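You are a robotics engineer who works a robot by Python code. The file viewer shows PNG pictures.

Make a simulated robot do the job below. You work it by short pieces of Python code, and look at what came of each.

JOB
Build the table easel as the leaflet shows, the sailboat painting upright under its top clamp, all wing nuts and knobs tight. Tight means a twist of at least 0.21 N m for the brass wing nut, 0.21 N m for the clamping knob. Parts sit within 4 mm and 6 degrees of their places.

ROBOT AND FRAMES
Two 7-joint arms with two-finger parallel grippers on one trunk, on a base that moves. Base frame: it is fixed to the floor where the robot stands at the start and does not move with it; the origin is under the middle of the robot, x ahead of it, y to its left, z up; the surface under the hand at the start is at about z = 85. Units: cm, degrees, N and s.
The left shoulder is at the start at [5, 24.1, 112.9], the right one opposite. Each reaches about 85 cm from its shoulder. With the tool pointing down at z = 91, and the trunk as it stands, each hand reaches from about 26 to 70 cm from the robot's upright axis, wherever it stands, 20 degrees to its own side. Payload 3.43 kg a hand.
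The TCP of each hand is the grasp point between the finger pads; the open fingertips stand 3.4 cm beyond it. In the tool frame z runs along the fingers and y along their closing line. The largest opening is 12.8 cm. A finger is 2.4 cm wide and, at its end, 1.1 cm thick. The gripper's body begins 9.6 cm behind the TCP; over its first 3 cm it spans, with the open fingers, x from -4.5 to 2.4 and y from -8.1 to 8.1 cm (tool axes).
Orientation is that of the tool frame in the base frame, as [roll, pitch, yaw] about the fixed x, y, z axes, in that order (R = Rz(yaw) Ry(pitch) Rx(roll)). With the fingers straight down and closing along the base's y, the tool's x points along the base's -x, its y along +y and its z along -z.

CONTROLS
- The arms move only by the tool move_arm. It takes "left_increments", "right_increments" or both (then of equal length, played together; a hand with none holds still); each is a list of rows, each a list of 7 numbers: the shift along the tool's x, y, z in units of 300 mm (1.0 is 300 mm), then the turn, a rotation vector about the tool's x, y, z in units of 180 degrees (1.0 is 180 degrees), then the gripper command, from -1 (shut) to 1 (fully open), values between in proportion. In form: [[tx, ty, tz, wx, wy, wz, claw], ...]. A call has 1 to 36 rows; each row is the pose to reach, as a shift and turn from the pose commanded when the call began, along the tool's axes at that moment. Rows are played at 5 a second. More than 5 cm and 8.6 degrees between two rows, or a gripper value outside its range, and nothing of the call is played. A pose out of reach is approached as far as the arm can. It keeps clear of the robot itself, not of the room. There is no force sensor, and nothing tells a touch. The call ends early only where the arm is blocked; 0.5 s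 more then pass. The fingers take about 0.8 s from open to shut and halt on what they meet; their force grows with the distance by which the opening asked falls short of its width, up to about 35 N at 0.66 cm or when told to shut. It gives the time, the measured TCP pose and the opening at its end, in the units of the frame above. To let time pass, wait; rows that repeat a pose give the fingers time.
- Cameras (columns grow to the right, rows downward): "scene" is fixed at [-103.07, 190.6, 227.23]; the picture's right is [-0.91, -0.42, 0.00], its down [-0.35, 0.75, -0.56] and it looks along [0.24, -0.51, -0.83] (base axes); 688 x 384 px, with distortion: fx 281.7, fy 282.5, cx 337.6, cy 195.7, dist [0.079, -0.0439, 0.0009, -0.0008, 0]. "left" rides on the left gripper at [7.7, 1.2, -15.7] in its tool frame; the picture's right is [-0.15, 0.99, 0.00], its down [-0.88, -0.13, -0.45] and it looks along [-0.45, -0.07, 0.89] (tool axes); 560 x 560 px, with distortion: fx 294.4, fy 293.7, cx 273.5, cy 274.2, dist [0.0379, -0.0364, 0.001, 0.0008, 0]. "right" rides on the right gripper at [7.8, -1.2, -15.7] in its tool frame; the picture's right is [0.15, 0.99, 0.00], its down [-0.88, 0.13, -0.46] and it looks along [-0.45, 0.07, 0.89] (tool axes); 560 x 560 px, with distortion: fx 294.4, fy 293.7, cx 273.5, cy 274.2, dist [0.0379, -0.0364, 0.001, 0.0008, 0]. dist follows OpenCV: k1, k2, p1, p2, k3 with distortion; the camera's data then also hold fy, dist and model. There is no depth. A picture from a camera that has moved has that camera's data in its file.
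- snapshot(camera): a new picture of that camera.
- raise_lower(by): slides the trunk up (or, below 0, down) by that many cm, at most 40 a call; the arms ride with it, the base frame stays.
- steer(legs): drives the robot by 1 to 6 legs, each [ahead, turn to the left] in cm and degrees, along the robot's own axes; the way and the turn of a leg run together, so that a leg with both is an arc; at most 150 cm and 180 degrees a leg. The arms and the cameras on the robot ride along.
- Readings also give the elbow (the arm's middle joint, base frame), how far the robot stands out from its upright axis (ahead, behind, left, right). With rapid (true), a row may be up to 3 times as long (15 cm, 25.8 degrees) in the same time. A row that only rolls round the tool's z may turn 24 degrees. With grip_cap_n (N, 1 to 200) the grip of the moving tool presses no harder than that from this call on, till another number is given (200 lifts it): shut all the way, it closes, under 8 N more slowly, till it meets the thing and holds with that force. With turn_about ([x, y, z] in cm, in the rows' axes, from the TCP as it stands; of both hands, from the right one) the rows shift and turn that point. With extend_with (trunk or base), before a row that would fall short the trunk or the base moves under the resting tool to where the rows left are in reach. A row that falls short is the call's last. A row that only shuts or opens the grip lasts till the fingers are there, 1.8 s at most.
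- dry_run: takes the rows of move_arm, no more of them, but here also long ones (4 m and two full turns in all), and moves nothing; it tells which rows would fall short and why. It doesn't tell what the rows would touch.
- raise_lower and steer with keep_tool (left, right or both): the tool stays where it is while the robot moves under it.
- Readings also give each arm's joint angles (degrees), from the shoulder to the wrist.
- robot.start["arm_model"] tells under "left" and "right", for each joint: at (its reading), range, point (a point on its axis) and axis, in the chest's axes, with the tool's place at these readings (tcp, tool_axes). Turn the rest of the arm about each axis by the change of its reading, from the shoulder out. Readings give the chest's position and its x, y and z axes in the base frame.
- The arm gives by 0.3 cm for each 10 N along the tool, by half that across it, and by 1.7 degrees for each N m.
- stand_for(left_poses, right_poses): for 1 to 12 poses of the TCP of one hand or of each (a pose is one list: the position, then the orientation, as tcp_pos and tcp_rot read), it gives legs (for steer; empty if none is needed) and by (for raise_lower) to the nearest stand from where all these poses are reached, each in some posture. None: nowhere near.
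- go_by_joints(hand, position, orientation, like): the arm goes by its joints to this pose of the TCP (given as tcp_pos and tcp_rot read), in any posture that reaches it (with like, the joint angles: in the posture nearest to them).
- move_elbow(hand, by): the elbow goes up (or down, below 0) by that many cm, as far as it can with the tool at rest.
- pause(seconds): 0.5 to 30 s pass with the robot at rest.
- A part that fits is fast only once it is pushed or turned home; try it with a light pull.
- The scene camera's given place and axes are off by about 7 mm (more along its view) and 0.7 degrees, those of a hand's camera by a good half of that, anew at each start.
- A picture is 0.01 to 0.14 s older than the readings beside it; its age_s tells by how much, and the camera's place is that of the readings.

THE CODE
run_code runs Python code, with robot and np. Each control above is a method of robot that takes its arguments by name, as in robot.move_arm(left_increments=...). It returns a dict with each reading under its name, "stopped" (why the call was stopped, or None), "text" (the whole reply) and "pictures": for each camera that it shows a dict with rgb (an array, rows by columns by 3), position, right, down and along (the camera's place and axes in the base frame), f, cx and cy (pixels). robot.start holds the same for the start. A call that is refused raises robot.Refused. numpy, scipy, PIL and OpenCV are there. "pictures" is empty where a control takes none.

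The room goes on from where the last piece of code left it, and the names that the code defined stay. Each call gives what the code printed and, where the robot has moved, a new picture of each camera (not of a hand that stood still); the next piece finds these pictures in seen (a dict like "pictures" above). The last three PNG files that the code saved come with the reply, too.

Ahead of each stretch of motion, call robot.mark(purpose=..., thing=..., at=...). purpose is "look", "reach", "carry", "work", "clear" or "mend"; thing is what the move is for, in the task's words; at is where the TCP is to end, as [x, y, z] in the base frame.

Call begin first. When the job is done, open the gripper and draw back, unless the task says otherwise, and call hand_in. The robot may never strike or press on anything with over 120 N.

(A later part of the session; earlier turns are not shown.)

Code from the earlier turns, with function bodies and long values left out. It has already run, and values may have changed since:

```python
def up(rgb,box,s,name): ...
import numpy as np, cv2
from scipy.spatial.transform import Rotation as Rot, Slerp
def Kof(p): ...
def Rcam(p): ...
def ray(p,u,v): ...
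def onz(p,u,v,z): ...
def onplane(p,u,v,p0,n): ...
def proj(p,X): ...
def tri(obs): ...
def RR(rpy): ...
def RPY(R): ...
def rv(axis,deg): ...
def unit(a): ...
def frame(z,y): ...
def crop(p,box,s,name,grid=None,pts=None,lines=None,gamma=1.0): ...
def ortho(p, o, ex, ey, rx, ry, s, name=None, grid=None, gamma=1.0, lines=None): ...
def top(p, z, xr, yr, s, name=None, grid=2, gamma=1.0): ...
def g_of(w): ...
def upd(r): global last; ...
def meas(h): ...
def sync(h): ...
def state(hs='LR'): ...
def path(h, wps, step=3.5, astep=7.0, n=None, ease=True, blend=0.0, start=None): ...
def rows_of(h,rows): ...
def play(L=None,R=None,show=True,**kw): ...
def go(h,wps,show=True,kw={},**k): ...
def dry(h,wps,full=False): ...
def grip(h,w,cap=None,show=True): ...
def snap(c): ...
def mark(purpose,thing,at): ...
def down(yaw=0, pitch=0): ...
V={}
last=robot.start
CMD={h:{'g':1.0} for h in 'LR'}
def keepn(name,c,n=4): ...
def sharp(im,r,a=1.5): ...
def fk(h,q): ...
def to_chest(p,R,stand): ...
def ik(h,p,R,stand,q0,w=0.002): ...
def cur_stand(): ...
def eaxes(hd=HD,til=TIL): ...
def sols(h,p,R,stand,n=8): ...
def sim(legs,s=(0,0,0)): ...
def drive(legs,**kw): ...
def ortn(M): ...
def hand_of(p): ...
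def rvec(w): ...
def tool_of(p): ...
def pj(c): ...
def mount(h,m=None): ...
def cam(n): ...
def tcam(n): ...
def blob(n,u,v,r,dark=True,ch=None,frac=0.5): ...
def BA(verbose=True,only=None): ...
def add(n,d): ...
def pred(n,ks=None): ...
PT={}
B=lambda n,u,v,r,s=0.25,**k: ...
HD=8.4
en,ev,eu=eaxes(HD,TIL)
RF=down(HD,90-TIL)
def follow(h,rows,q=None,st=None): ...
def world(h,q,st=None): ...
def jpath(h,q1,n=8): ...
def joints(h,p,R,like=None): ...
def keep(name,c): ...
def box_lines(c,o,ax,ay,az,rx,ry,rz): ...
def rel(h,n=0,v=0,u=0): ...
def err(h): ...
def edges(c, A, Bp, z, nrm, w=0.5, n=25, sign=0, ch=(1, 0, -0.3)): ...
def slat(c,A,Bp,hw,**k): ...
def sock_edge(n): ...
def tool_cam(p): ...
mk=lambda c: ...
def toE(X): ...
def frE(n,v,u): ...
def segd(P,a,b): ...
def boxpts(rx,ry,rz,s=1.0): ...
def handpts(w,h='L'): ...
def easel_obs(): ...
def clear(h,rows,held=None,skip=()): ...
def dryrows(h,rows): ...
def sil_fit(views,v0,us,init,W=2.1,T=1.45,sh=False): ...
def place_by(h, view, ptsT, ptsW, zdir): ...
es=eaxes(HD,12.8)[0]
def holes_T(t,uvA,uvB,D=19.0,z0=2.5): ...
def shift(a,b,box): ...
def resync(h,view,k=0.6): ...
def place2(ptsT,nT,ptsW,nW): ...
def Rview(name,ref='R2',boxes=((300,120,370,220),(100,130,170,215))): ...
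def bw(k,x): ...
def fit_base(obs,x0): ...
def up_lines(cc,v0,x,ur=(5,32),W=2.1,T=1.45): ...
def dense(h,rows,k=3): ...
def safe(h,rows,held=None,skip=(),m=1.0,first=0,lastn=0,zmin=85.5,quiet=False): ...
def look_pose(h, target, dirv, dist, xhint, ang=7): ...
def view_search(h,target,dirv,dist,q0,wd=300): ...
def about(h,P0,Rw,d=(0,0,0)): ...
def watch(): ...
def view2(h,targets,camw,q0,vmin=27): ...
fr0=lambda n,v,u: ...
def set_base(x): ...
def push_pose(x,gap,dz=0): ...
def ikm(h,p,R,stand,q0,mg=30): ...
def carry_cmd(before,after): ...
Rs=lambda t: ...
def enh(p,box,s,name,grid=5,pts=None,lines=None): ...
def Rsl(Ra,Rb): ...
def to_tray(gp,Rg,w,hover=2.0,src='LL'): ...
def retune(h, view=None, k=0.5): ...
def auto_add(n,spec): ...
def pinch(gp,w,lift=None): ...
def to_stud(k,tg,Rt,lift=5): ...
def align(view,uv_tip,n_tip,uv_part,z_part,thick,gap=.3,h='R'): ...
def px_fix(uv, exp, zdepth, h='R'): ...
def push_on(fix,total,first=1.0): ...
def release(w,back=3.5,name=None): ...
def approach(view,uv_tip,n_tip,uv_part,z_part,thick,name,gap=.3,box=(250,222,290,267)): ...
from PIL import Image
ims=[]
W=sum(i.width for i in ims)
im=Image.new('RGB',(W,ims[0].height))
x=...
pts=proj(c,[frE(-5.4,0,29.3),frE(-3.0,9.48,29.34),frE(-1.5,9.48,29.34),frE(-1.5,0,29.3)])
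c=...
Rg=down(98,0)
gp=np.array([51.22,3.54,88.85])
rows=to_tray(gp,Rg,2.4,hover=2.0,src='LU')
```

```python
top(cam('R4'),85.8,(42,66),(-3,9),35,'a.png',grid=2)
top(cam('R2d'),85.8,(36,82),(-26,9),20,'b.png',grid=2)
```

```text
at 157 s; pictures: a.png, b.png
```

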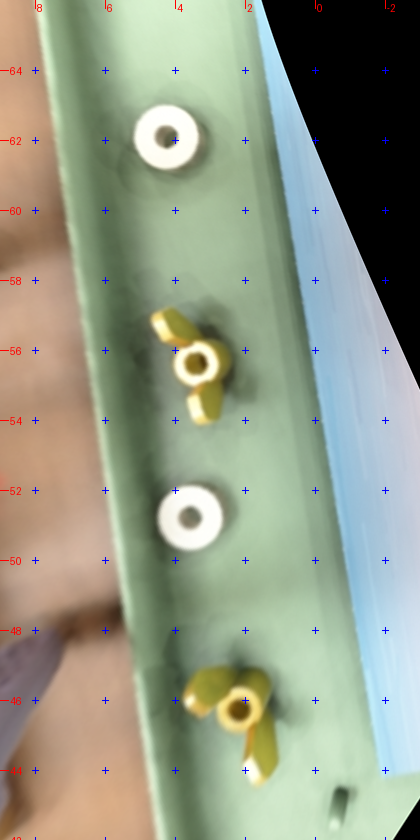

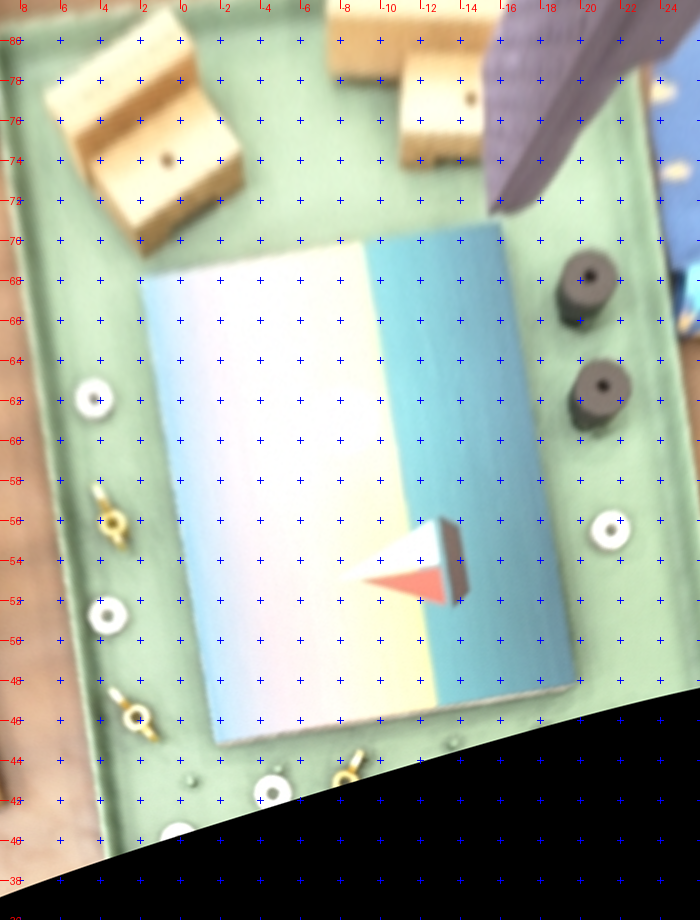

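```python
Rg=down(98,0); gp=np.array([51.22,3.54,88.85])+Rg[:,0]*0.3
rows=to_tray(gp,Rg,2.4,hover=2.0,src='LU')
if safe('R',rows,first=1):
    mark('reach','fourth washer',gp)
    play(R=rows,show=False); print(err('R'))
    keepn('R24','right',4)
    c=cam('R24'); pr=pred('R24'); print({k:np.round(v,1) for k,v in pr.items() if k[0] in 'WNK'})
    enh(V['R24'],(215,180,335,300),7,'a.png',grid=10,pts=[pr['W4']])
    top(c,85.8,(44,60),(-3,9),45,'b.png',grid=2)
```

```text
clearance 2.5 at stuC row 2 of 25, lowest 87.4 OK
(array([ 0.05, -0.16,  0.14]), array([-0.02,  0.1 ,  0.1 ]))
means [158.9, 177.7, 168.5, 169.0]
{'N1': array([343.4, 248.4]), 'N2': array([209.8, 227. ]), 'N3': array([464.2, 107.1]), 'W1': array([431. , 243.9]), 'W2': array([435.3, 169.8]), 'W4': array([269.3, 246.4]), 'W5': array([116.7, 213.4])}
at 162 s; pictures: scene, right, a.png, b.png
```

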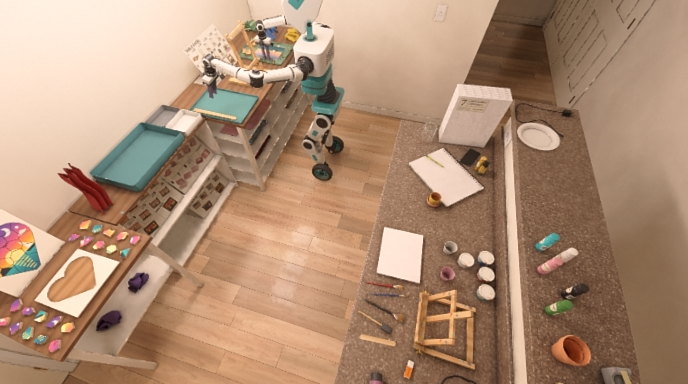

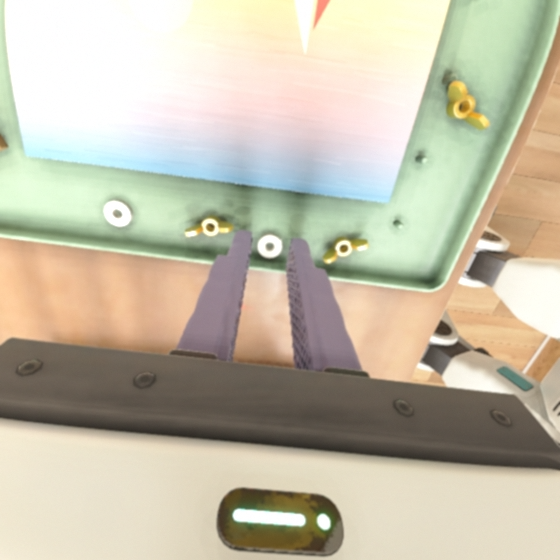

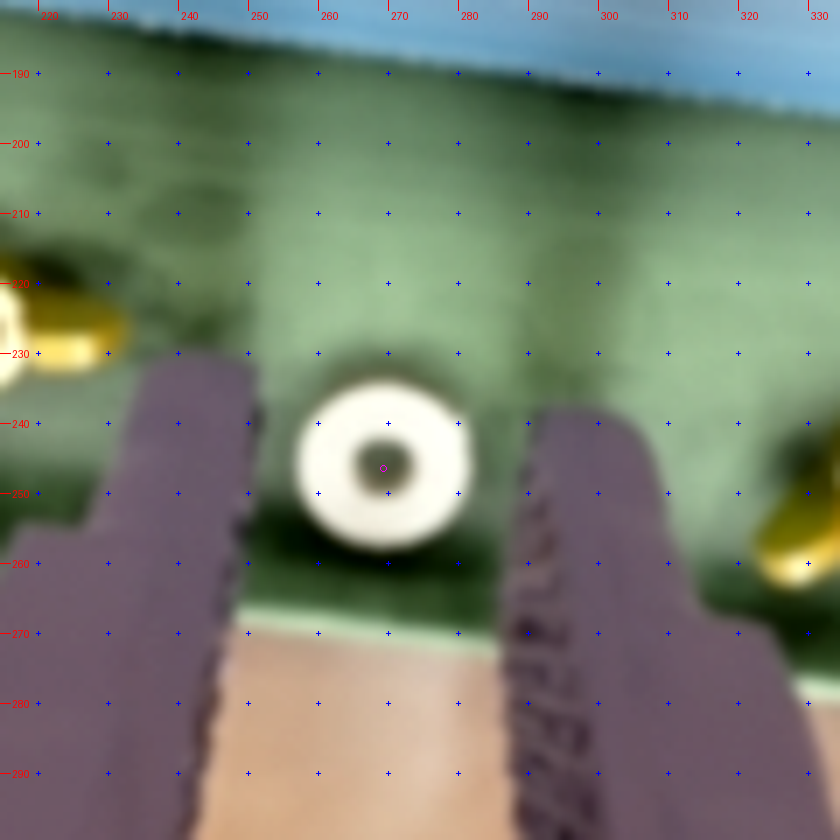

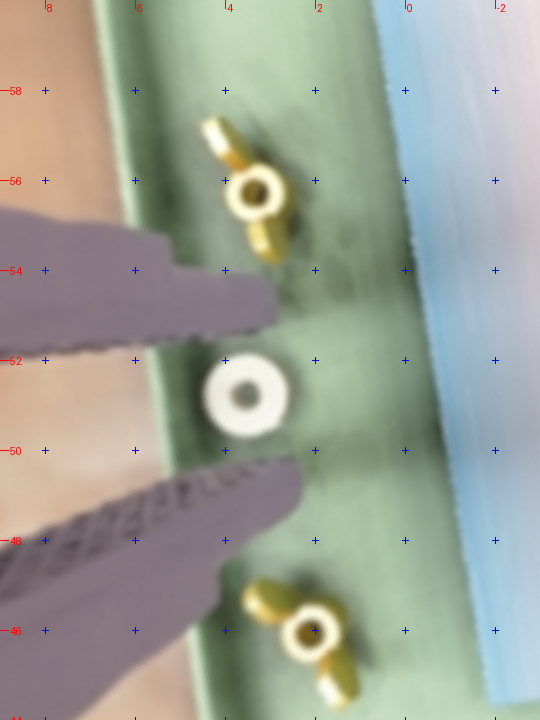

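```python
auto_add('R24',{'W4':5,'W5':5,'N1':4,'N2':4,'N3':4}); BA(verbose=False)
retune('R','R24')
c=cam('R24'); w4=onz(c,269.3,246.2,85.8); print(w4,PT['W4'])
off=c['tp']-CMD['R']['p']; print('off',off)
gp=np.array([w4[0],w4[1],88.85])+Rg[:,0]*0.3-off*np.array([1,1,.5])
pinch(gp,2.4)
keepn('R25','right',4); enh(V['R25'],(240,220,300,280),14,'a.png'); print(last['right_gripper_width'],err('R'))
```

```text
skip N3 (460.46, 106.79) [464.19 107.1 ]
retune [ 0.08 -0.08  0.08] [-0.04  0.1   0.12]
[51.22  3.55 85.8 ] [51.22  3.53 85.82]
off [ 0.04 -0.04  0.04]
R pos [51.26  3.31 88.91] rot [-180.    0.  -82.] w 1.65 | meas-cmd [0.03 0.02 0.08] [ 0.01 -0.03 -0.04] 
   q [87.7, 32.6, -96.2, 63.0, 91.7, -82.5, -59.6] elbow [26.7, -13.81, 116.63]
t 164.2 stopped None base [-10.61, 20.54, 8.1] chest [-10.65, 20.6, 117.78]
means [173.0, 180.0, 172.7, 168.4]
1.65 (array([0.02, 0.02, 0.09]), array([ 0.01, -0.03, -0.03]))
at 164 s; pictures: scene, right, a.png
```

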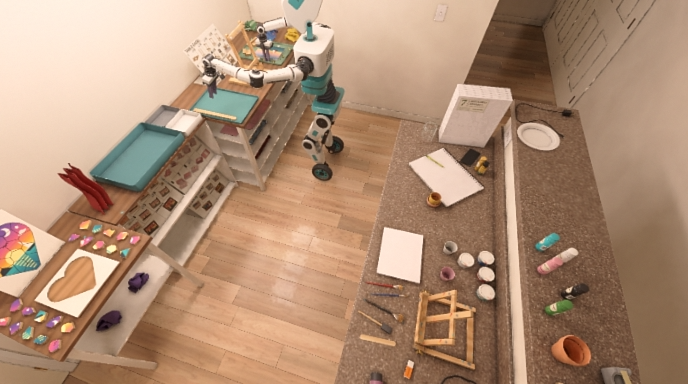

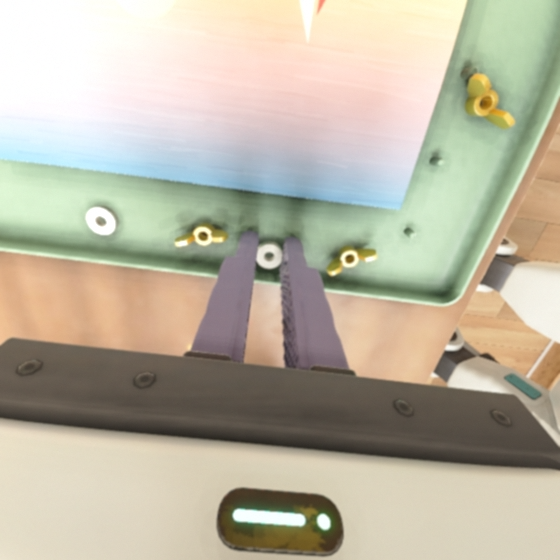

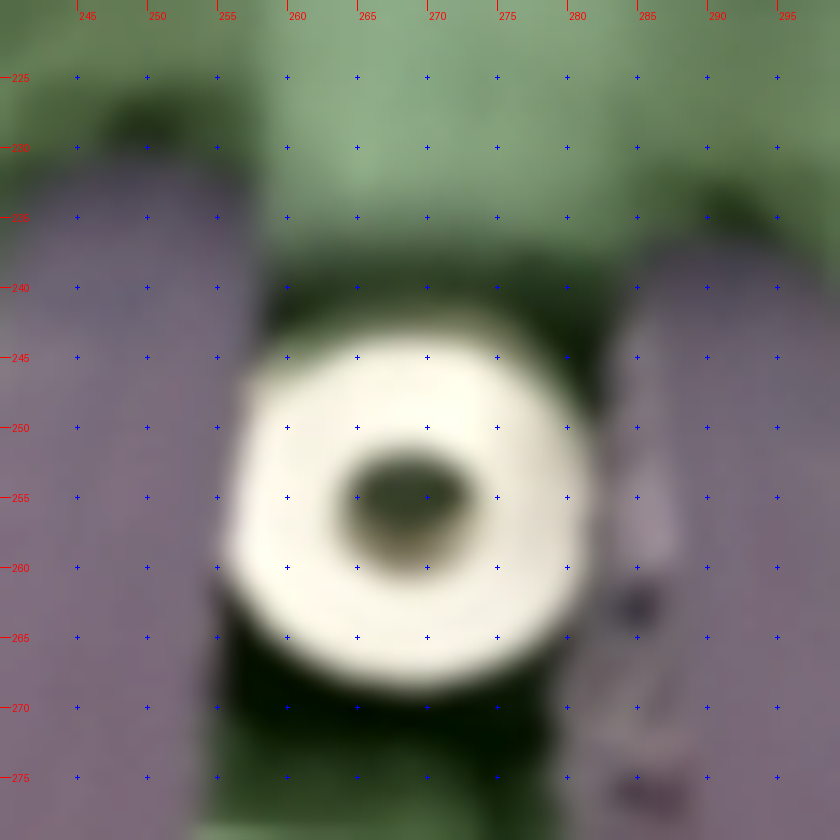

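```python
pT=onz(tcam('R25'),268.7,256.1,3.07); print(pT)
tip=frE(-2.95,-9.55,29.37)
tg=tip-es*1.0+eu*1.8-RF@np.array([pT[0],0,3.46])
rows=to_stud('RU',tg,RF); print(len(rows))
if safe('R',rows,first=2,lastn=3) and safe('R',rows,first=2,m=.3):
    mark('carry','fourth washer to the upper right stud',tg)
    play(R=rows,show=False); print(err('R'),last['right_gripper_width'])
    keepn('R26','right',5); V['R26']['loaded']=True
    c=cam('R26'); enh(V['R26'],(240,205,300,275),13,'a.png',pts=proj(c,[tip]))
```

```text
[-0.3   0.02  3.07]
21
clearance 4.3 at stuR row 17 of 21, lowest 90.6 OK
clearance 1.6 at stuR row 20 of 21, lowest 90.6 OK
(array([-0.15,  0.12, -0.02]), array([-0.04, -0.  ,  0.1 ])) 1.65
means [169.5, 167.6, 172.2, 176.7, 176.7]
at 169 s; pictures: scene, right, a.png
```

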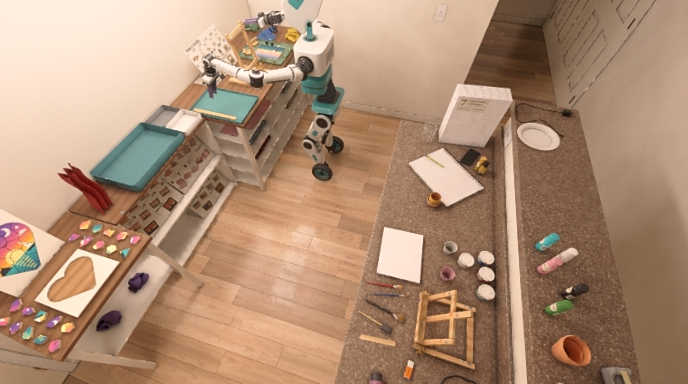

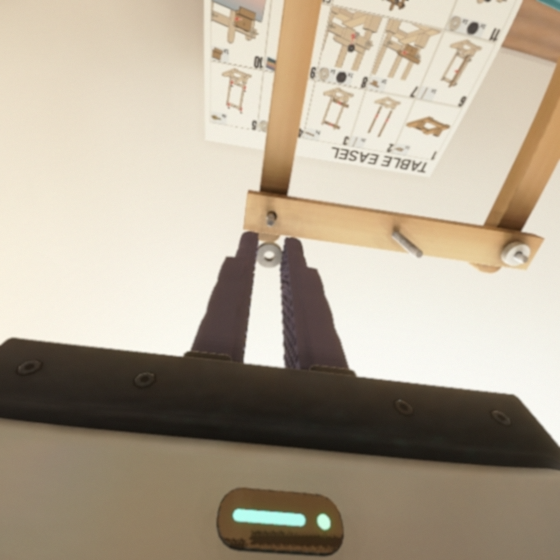

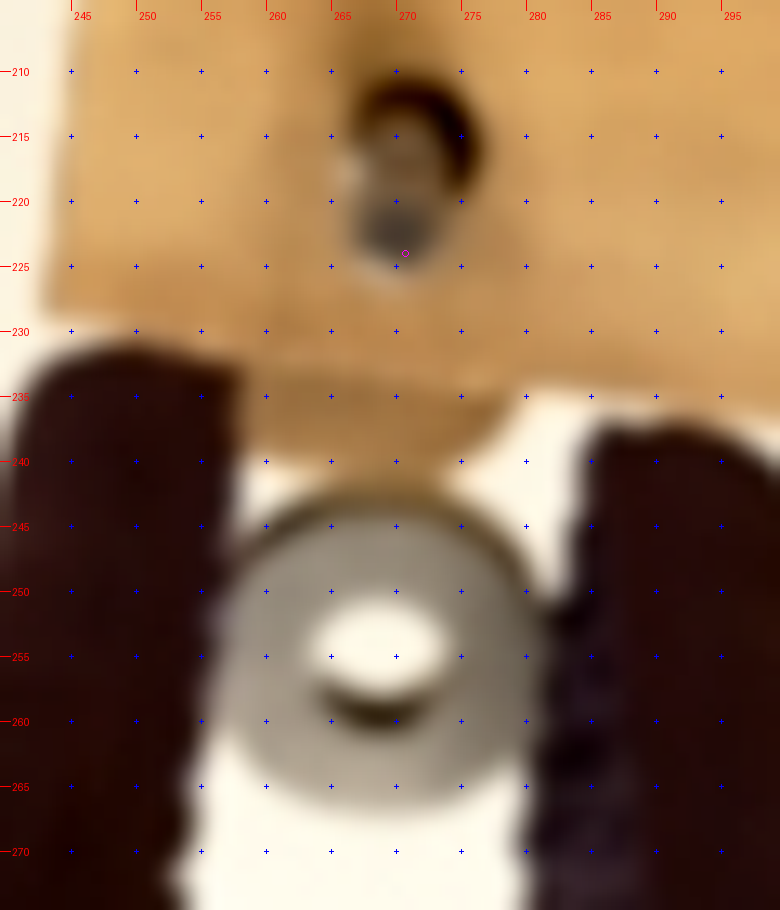

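```python
pT,ex=approach('R26',(269.9,222.5),-2.92,(268.7,255.9),3.07,.42,'R27',box=(250,228,290,273)); print(ex)
```

```text
tip [-2.92 -9.62 29.28] part [-0.29  0.02  3.49] move [ 0.79 -0.2  -1.86] | expect tip at [268.84 251.79]
(array([-0.11,  0.08, -0.02]), array([-0.05,  0.1 , -0.1 ]))
means [167.4, 170.2, 170.3, 171.4, 164.1]
[268.84 251.79]
at 170 s; pictures: scene, right, a.png
```

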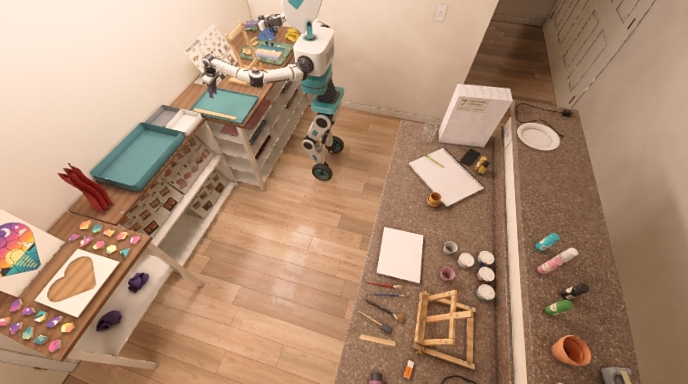

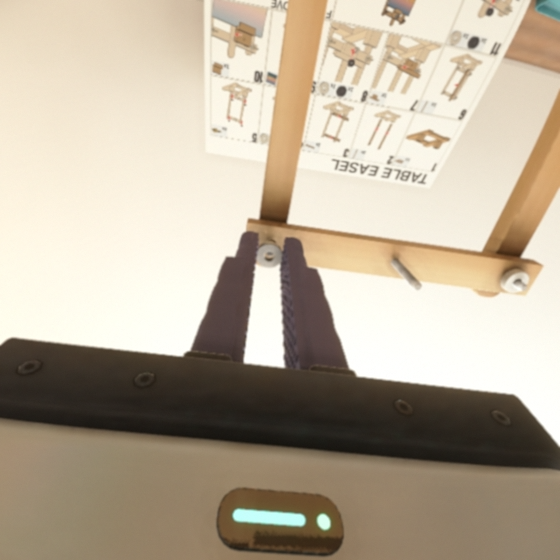

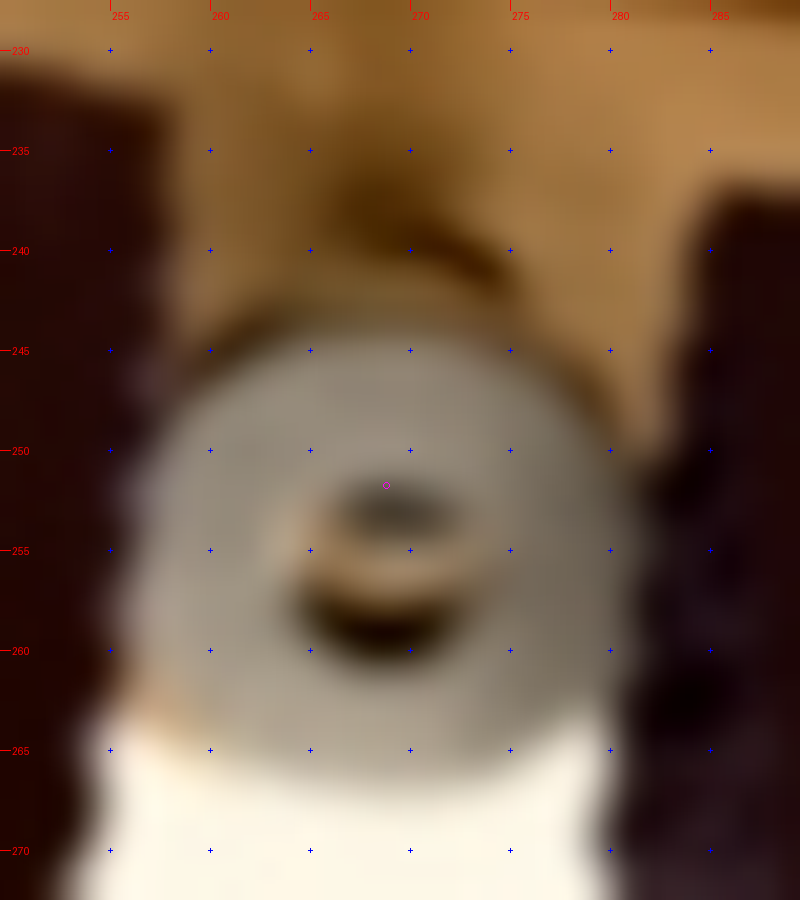

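```python
mark('work','washer onto the upper right stud',CMD['R']['p']+es*1.75)
push_on(px_fix((269.2,252.0),ex,3.75),1.75)
keepn('R28','right',5); V['R28']['loaded']=True
enh(V['R28'],(240,222,300,282),12,'a.png')
print(last['right_gripper_width'])
```

```text
(array([-0.09,  0.03,  0.14]), array([-0.  ,  0.1 ,  0.01]))
means [168.4, 174.4, 165.3, 170.5, 165.7]
1.65
at 172 s; pictures: scene, right, a.png
```

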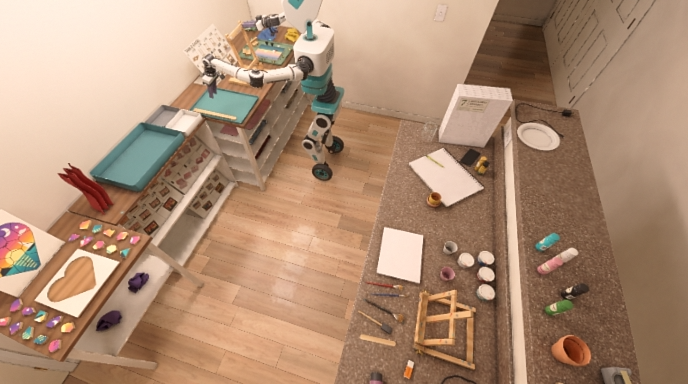

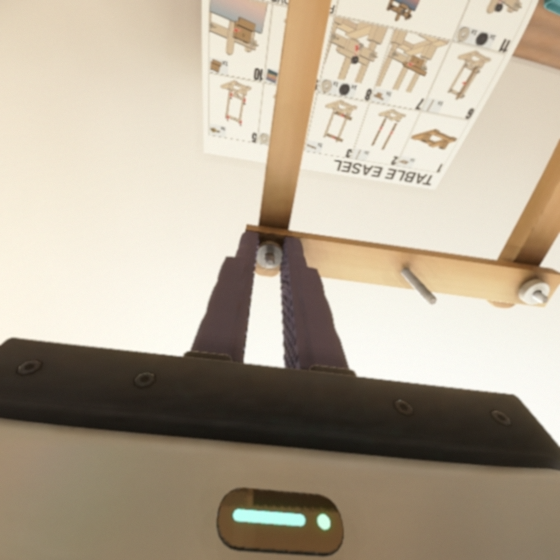

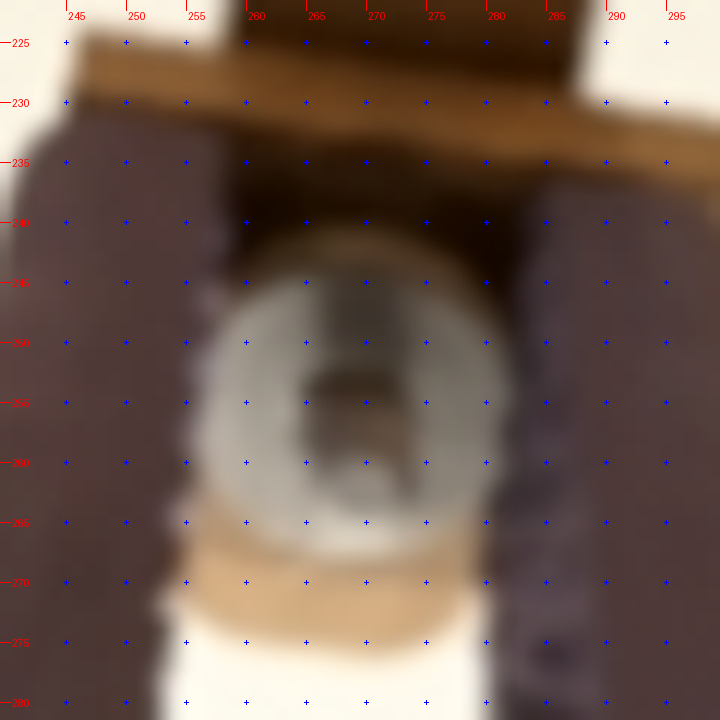

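```python
for n in ['R24','R25']:
    c=cam(n); top(c,86.6,(42,60),(-1,8),50,n+'.png',grid=1)
top(cam('R4'),86.6,(42,60),(-1,8),50,'R4.png',grid=1)
ims=[Image.open(n+'.png') for n in ['R24','R25','R4']]
def hcat(ims,name):
    ims=[Image.open(i).copy() if isinstance(i,str) else i for i in ims]
    im=Image.new('RGB',(sum(i.width for i in ims),max(i.height for i in ims))); x=0
    for i in ims: im.paste(i,(x,0)); x+=i.width
    im.save(name)
hcat(ims,'a.png')
enh(V['R25'],(320,235,385,285),14,'b.png'); enh(V['R25'],(455,55,525,135),12,'c.png')
```

```text
at 172 s; pictures: a.png, b.png, c.png
```

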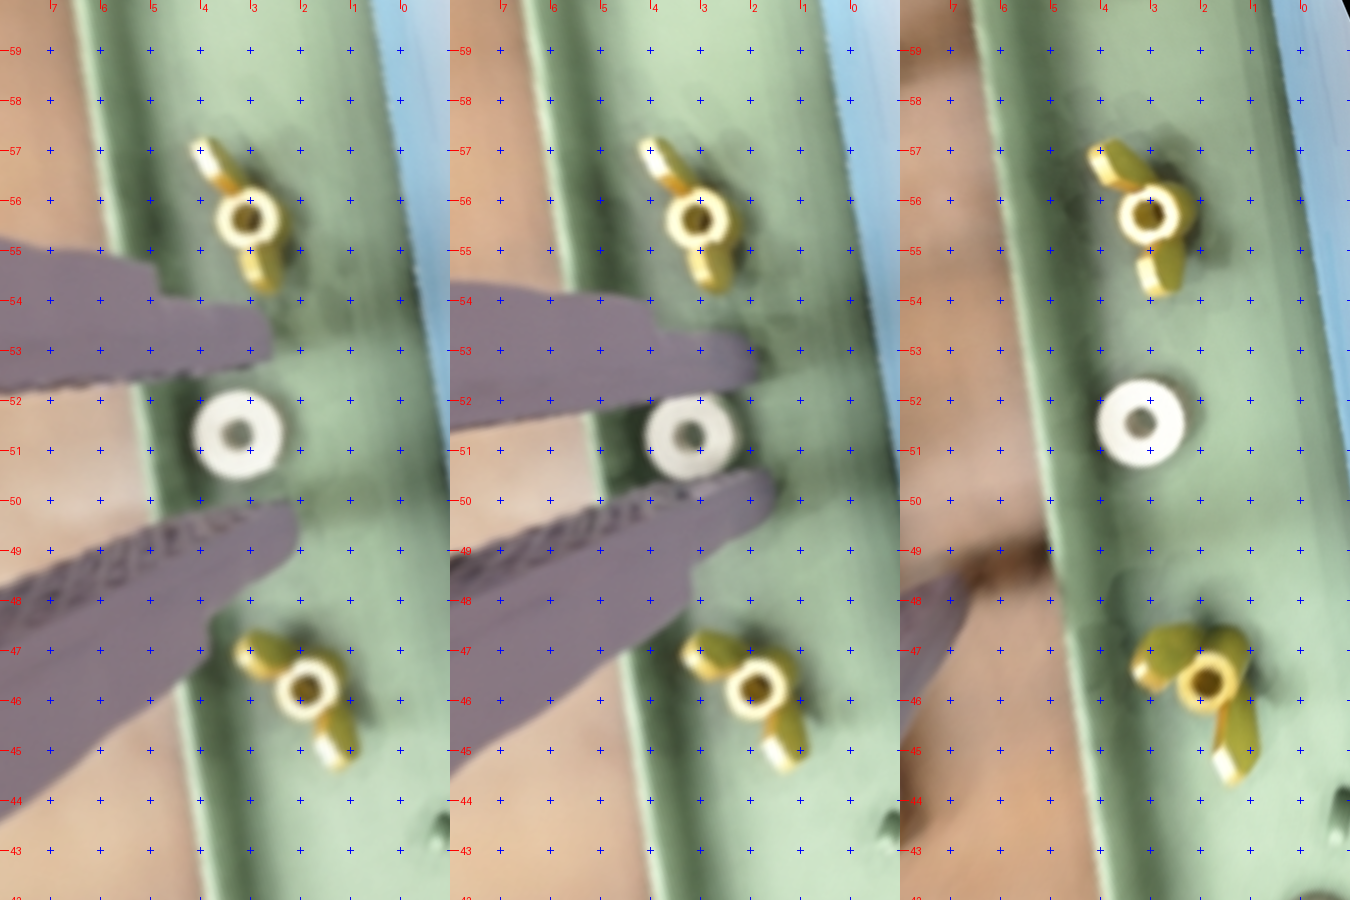

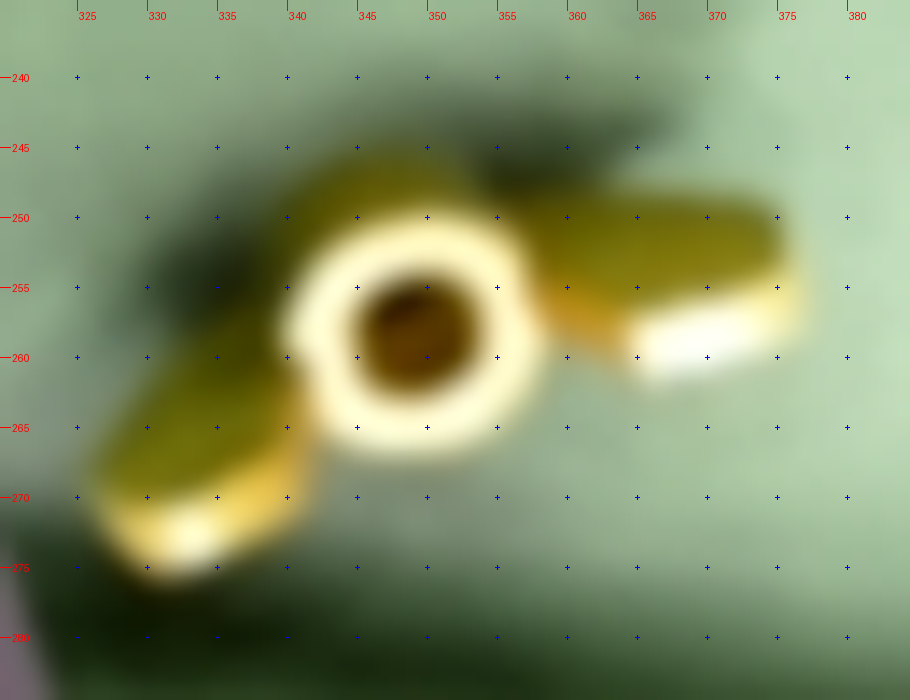

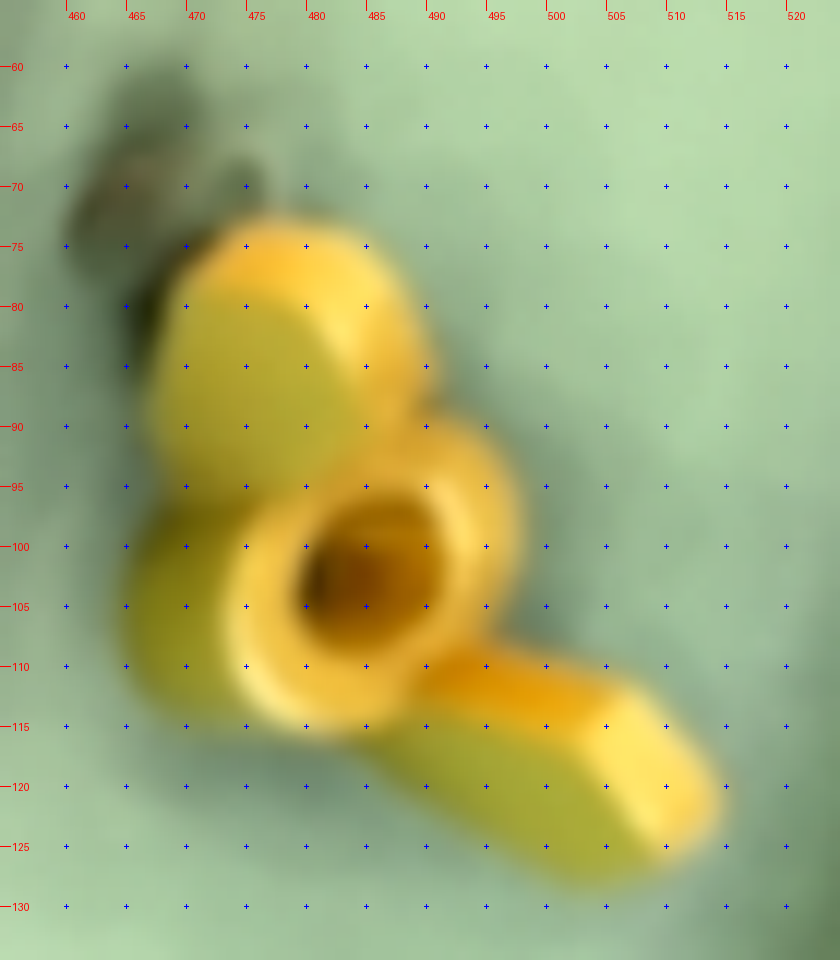

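```python
def wingmodel(c0,hd,z0=85.4,ax=np.array([0,0,1.]),R=None):
    # outline: boss rings and the two wings (mid-plane)
    if R is None: R=rv([0,0,1],hd)
    o=np.array([c0[0],c0[1],z0]) if len(c0)==2 else np.array(c0)
    t=np.linspace(0,2*np.pi,25); L=[]
    for r,z in [(.62,.82),(.32,.82),(.68,0)]: L.append(np.c_[r*np.cos(t),r*np.sin(t),z+0*t])
    for s in (1,-1):
        for y in (.17,-.17):
            L.append(np.array([[.6*s,y,.82],[.95*s,y,1.6],[1.5*s,y,1.65],[1.72*s,y,1.4],[1.62*s,y,.75],[.66*s,y,.1]]))
    return [o+l@R.T for l in L]
def overlay(n,Ls,pad=8,s=12,name='t.png'):
    from PIL import ImageDraw
    c=cam(n) if isinstance(n,str) else n; uv=[proj(c,l) for l in Ls]; a=np.vstack(uv); b=[int(a[:,0].min())-pad,int(a[:,1].min())-pad,int(a[:,0].max())+pad,int(a[:,1].max())+pad]
    im=Image.fromarray(c['rgb']).crop(b).resize(((b[2]-b[0])*s,(b[3]-b[1])*s),Image.BICUBIC); d=ImageDraw.Draw(im)
    for u in uv: d.line([tuple((p+.5-b[:2])*s) for p in u],fill=(255,0,255),width=1)
    im.save(name); return im
NH={'N1':42,'N2':24,'N3':-28,'N4':-42}
hcat([overlay(n,wingmodel(PT[k][:2],NH[k]),s=8) for k,n in [('N1','R25'),('N1','R4'),('N1','R19'),('N2','R25'),('N2','R4')]],'a.png')
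hcat([overlay(n,wingmodel(PT[k][:2],NH[k]),s=8) for k,n in [('N3','R25'),('N3','R14'),('N3','R7'),('N4','R14')]],'b.png')
print(PT['N1'],PT['N2'],PT['N3'],PT['N4'])
```

```text
[46.05  1.99 86.23] [55.65  3.18 86.21] [42.79 -8.31 86.22] [ 44.01 -21.07  86.28]
at 172 s; pictures: t.png, b.png
```

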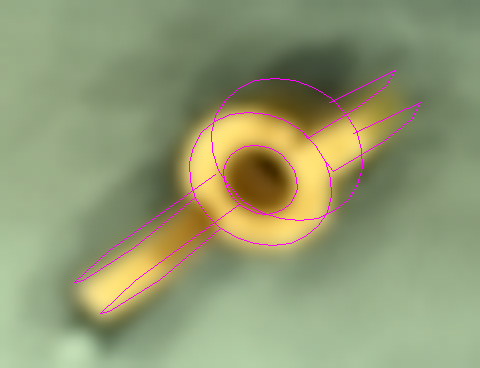

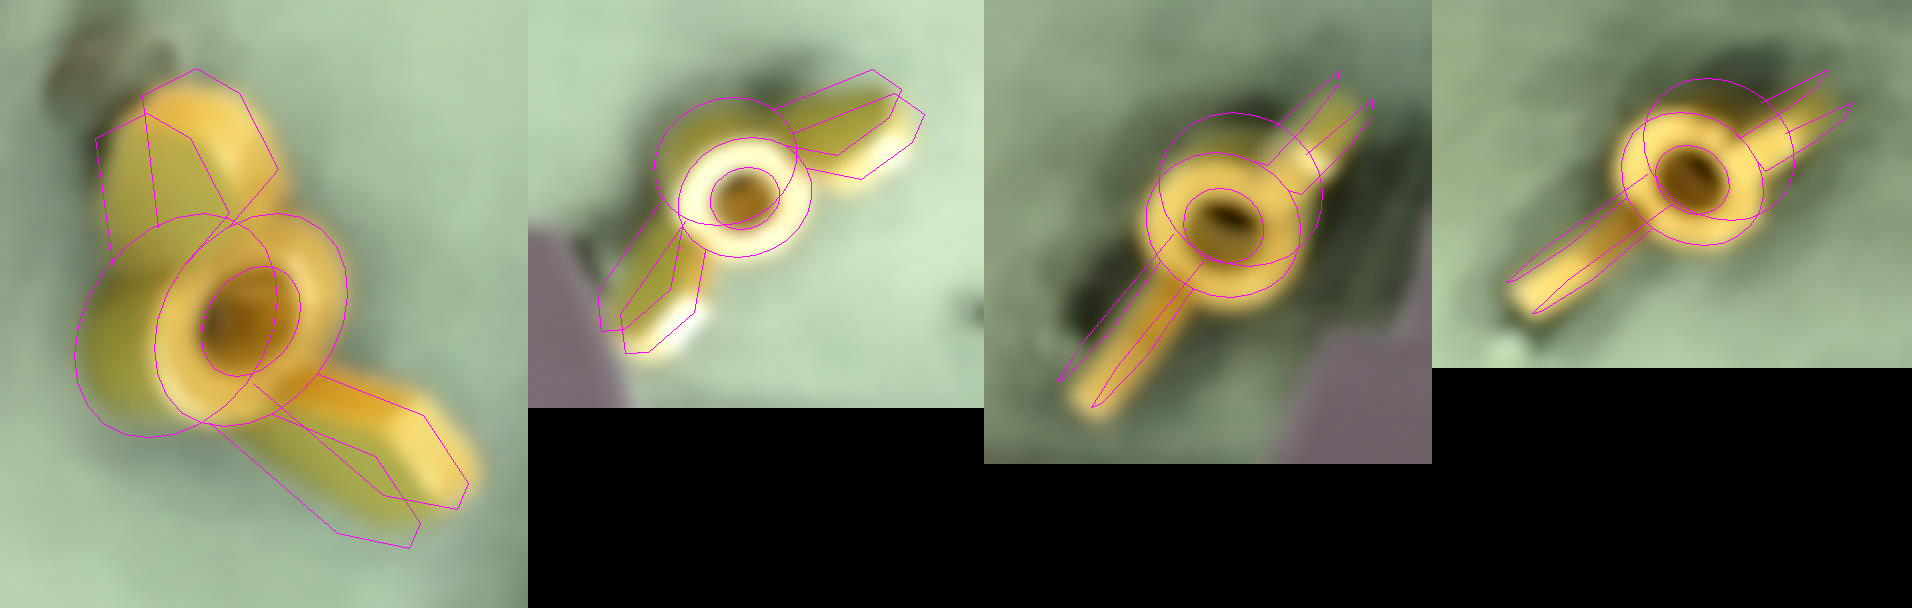

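View a.png

```text
The path a.png is not an absolute path, it should start with `/`. Maybe you meant /a.png?
```

```python
import os; print(os.getcwd())
def overlay(n,Ls,pad=8,s=12):
    from PIL import ImageDraw
    c=cam(n) if isinstance(n,str) else n; uv=[proj(c,l) for l in Ls]; a=np.vstack(uv); b=[int(a[:,0].min())-pad,int(a[:,1].min())-pad,int(a[:,0].max())+pad,int(a[:,1].max())+pad]
    im=Image.fromarray(c['rgb']).crop(b).resize(((b[2]-b[0])*s,(b[3]-b[1])*s),Image.BICUBIC); d=ImageDraw.Draw(im)
    for u in uv: d.line([tuple((p+.5-b[:2])*s) for p in u],fill=(255,0,255),width=1)
    return im
hcat([overlay(n,wingmodel(PT[k][:2],NH[k]),s=8) for k,n in [('N1','R25'),('N1','R4'),('N1','R19'),('N2','R25'),('N2','R4')]],'a.png')
Image.fromarray(V['leaf1']['rgb']).resize((1120,1120),Image.BICUBIC).save('b.png')
for k in ['sLfo','sLfi','railLi','railLo']: print(k,toE(PT[k]))
```

```text
/workdir/runs/start0
sLfo [-0.71 11.81  0.24]
sLfi [-0.76  7.61  0.24]
railLi [-7.99  7.52 -6.82]
railLo [-7.94 12.08 -6.8 ]
at 172 s; pictures: b.png
```

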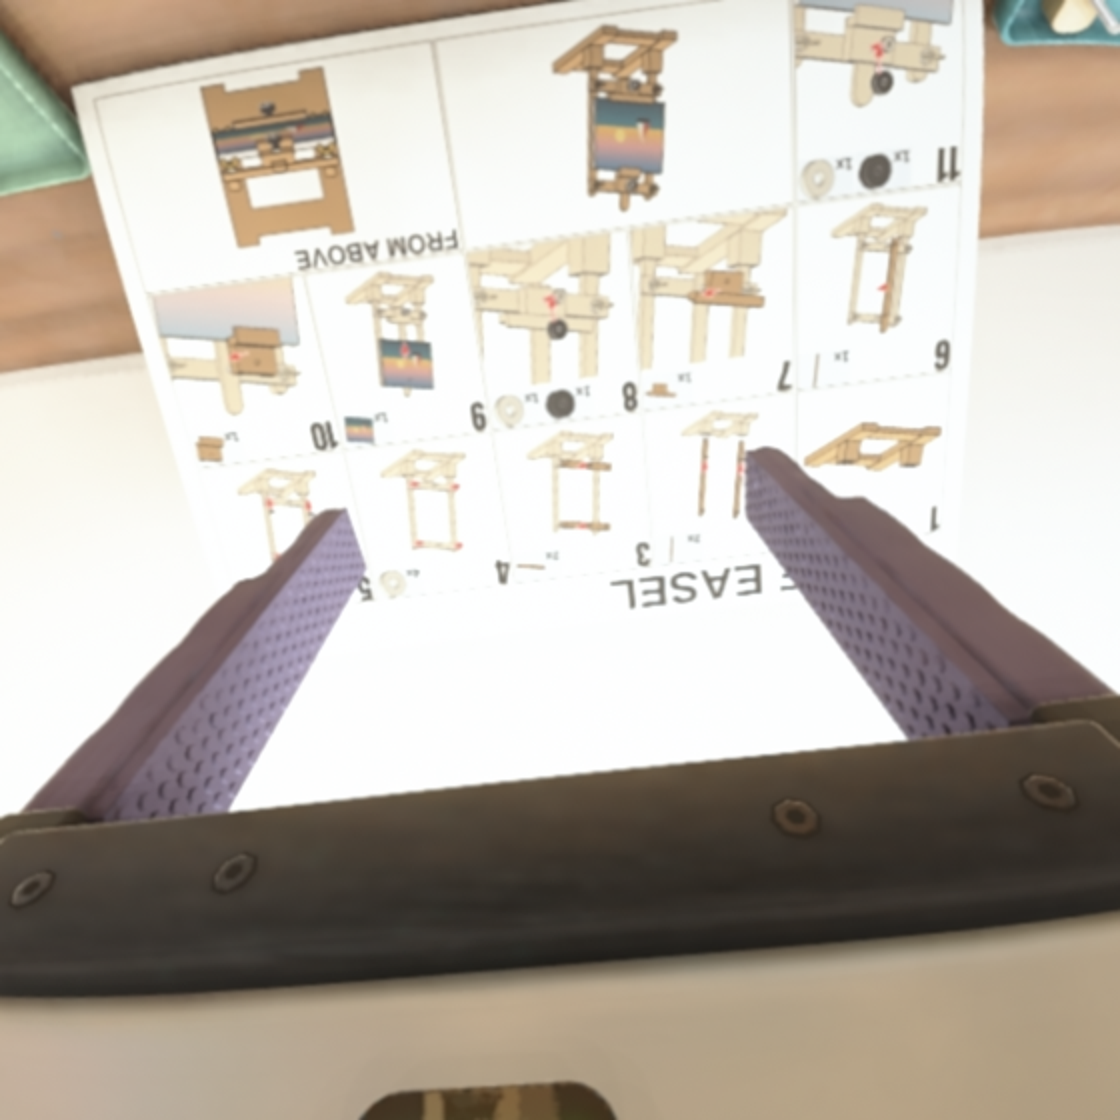

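View /workdir/runs/start0/a.png

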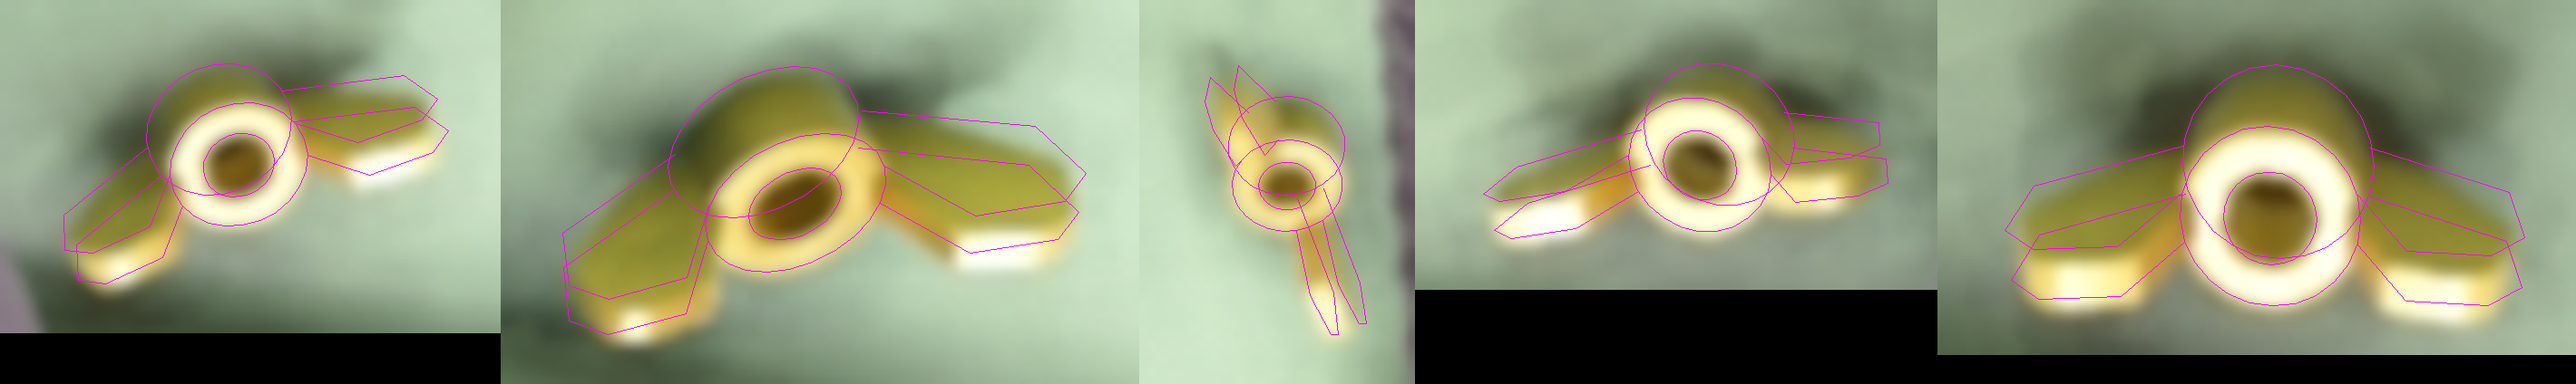

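```python
def wingmodel(c0,hd,z0=85.4,R=None):
    if R is None: R=rv([0,0,1],hd)
    o=np.array([c0[0],c0[1],z0]) if len(c0)==2 else np.array(c0)
    t=np.linspace(0,2*np.pi,25); L=[]
    for r,z in [(.62,.84),(.32,.84),(.65,0)]: L.append(np.c_[r*np.cos(t),r*np.sin(t),z+0*t])
    for s in (1,-1):
        for y in (.15,-.15):
            L.append(np.array([[.58*s,y,.84],[.82*s,y,1.75],[1.45*s,y,1.78],[1.62*s,y,1.5],[1.55*s,y,1.0],[.64*s,y,.15]]))
    return [o+l@R.T for l in L]
def RR(pitch,roll): return down(HD,pitch)@rv([0,0,1],roll)
print(np.abs(RR(77.2,0)-RF).max(), np.abs(RR(0,HD-152)-down(152,0)).max())
p1=CMD['R']['p']; R1=CMD['R']['R']; g1=g_of(2.5)
gp=np.array([42.79,-8.31,89.0]); r1=HD-152
rows=[(p1,R1,g1)]*3+path('R',[(p1-es*3,R1,g1),([44,11,119],RR(62,-25),g1),([42,3,110],RR(35,-75),g1),(gp+[0,1,9],RR(5,r1+12),g1),(gp+[0,0,5],RR(0,r1),g1),(gp+[0,0,2.2],RR(0,r1),g1)],start=(p1,R1,g1),blend=.8,astep=8)
print(len(rows),safe('R',rows,first=5)); follow('R',rows[::4]+rows[-1:]);
```

```text
0.0 5.551115123125783e-16
clearance 2.9 at stuR row 5 of 27, lowest 87.8 OK
27 True
[ 50.7  17.9 121.6] [ 99.  36. -82. 116.  26. -83.  80.] 0.0
[ 47.3  16.3 121.7] [101.  39. -81. 123.  32. -87.  77.] 0.0
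[ 43.8  10.1 117.9] [106.  52. -81. 128.  54. -85.  44.] 0.0
[ 42.7   5.7 113. ] [106.  60. -82. 125.  70. -82.   6.] 0.0
[ 42.2   1.  107.7] [103.  64. -85. 119.  81. -83. -32.] 0.0
[ 42.5  -4.1 101.8] [ 98.  65. -88. 106.  89. -85. -74.] 0.0
[42.8 -8.1 94.4] [  92.   60.  -93.   93.   91.  -88. -110.] 0.0
[42.8 -8.3 91.2] [  89.   60.  -94.   91.   89.  -85. -112.] 0.0
at 172 s; pictures: scene
```

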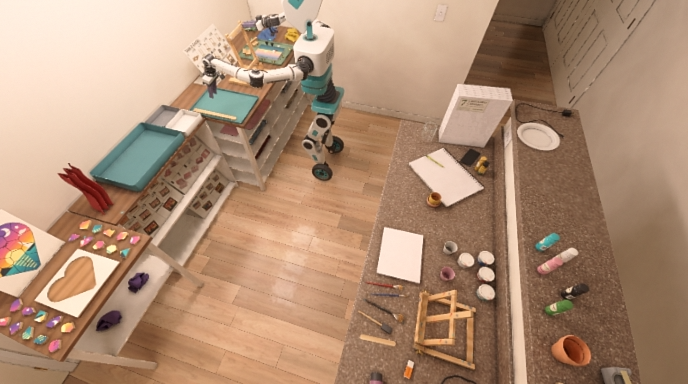

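```python
mark('clear','washer on the upper right stud',p1-es*3)
release(2.5,3.0,'R29')
rows=path('R',[([44,11,119],RR(62,-25),g1),([42,3,110],RR(35,-75),g1),(gp+[0,1,9],RR(5,r1+12),g1),(gp+[0,0,5],RR(0,r1),g1),(gp+[0,0,2.2],RR(0,r1),g1)],blend=.8,astep=8)
if safe('R',rows):
    mark('reach','first wing nut',gp)
    play(R=rows,show=False); print(err('R'))
    keepn('R30','right',4)
    hcat([overlay('R30',wingmodel(PT['N3'][:2],-28),s=9,pad=22)],'a.png')
    enh(V['R29'],(235,205,310,280),8,'b.png')
    enh(V['R30'],(235,210,305,290),10,'c.png')
```

```text
Traceback (most recent call last):
  File "code113", line 2, in <module>
    release(2.5,3.0,'R29')
    ~~~~~~~^^^^^^^^^^^^^^^
  File "code93", line 5, in release
    if name: keepn(name,'right',3); V[name]['loaded']=True
             ~~~~~^^^^^^^^^^^^^^^^
  File "code5", line 3, in keepn
    ps=[keep(name,c) for i in range(n)]
        ~~~~^^^^^^^^
  File "code22", line 10, in keep
    p=_keep(name,c)
TypeError: RR() missing 1 required positional argument: 'roll'
at 174 s; pictures: scene, right
```

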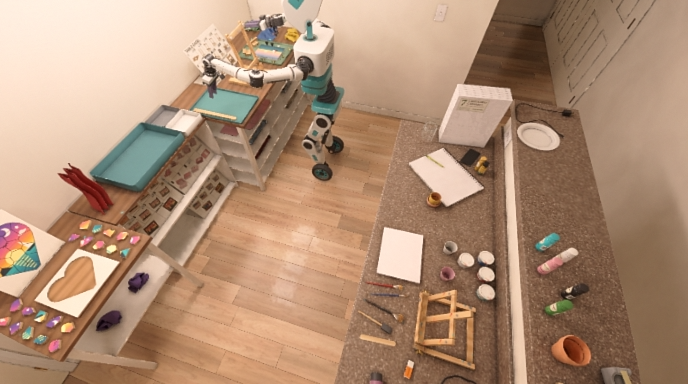

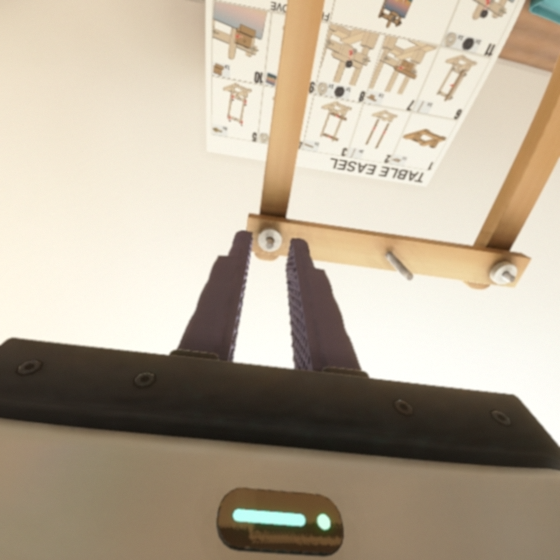

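```python
def RS(pitch,roll): return down(HD,pitch)@rv([0,0,1],roll)
def RR(r): return Rot.from_euler('xyz',r,degrees=True).as_matrix()
import types, dis
def gl(code):
    s={i.argval for i in dis.get_instructions(code) if i.opname=='LOAD_GLOBAL'}
    for k in code.co_consts:
        if isinstance(k,types.CodeType): s|=gl(k)
    return s
def used():
    U={}
    for k,f in list(globals().items()):
        if isinstance(f,types.FunctionType) and f.__globals__ is globals():
            for g in gl(f.__code__):
                if g in globals(): U.setdefault(g,[]).append(k)
    return U
U=used(); print({k:v for k,v in U.items() if k=='RR'}); print(sorted(k for k in U if not isinstance(globals()[k],(types.FunctionType,types.ModuleType))))
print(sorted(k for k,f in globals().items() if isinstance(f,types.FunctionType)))
print(np.abs(RR(RPY(RF))-RF).max(), err('R'))
```

```text
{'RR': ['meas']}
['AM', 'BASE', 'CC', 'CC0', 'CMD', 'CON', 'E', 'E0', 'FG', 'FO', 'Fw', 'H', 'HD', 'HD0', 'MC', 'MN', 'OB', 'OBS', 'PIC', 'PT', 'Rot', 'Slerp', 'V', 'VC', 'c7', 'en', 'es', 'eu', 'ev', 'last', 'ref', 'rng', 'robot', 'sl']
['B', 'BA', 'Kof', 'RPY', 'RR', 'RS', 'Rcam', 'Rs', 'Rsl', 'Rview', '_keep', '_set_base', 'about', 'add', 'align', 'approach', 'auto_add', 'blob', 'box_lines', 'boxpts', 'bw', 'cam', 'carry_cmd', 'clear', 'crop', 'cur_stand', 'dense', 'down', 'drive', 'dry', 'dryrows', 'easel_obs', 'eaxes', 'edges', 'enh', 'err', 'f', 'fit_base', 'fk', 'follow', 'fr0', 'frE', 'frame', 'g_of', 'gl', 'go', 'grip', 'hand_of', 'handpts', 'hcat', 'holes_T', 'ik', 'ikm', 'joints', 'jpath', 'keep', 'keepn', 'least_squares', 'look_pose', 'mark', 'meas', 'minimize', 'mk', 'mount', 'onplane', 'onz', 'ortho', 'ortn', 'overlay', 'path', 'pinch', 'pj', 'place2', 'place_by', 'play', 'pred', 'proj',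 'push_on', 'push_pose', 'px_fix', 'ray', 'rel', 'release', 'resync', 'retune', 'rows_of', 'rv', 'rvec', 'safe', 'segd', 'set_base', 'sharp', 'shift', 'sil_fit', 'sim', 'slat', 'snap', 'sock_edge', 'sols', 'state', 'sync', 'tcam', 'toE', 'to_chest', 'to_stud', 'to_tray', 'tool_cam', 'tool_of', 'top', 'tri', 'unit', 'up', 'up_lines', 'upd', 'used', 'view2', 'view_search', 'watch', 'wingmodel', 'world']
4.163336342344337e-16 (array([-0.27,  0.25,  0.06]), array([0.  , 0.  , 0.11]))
at 174 s; pictures: none, as the robot has not moved
```

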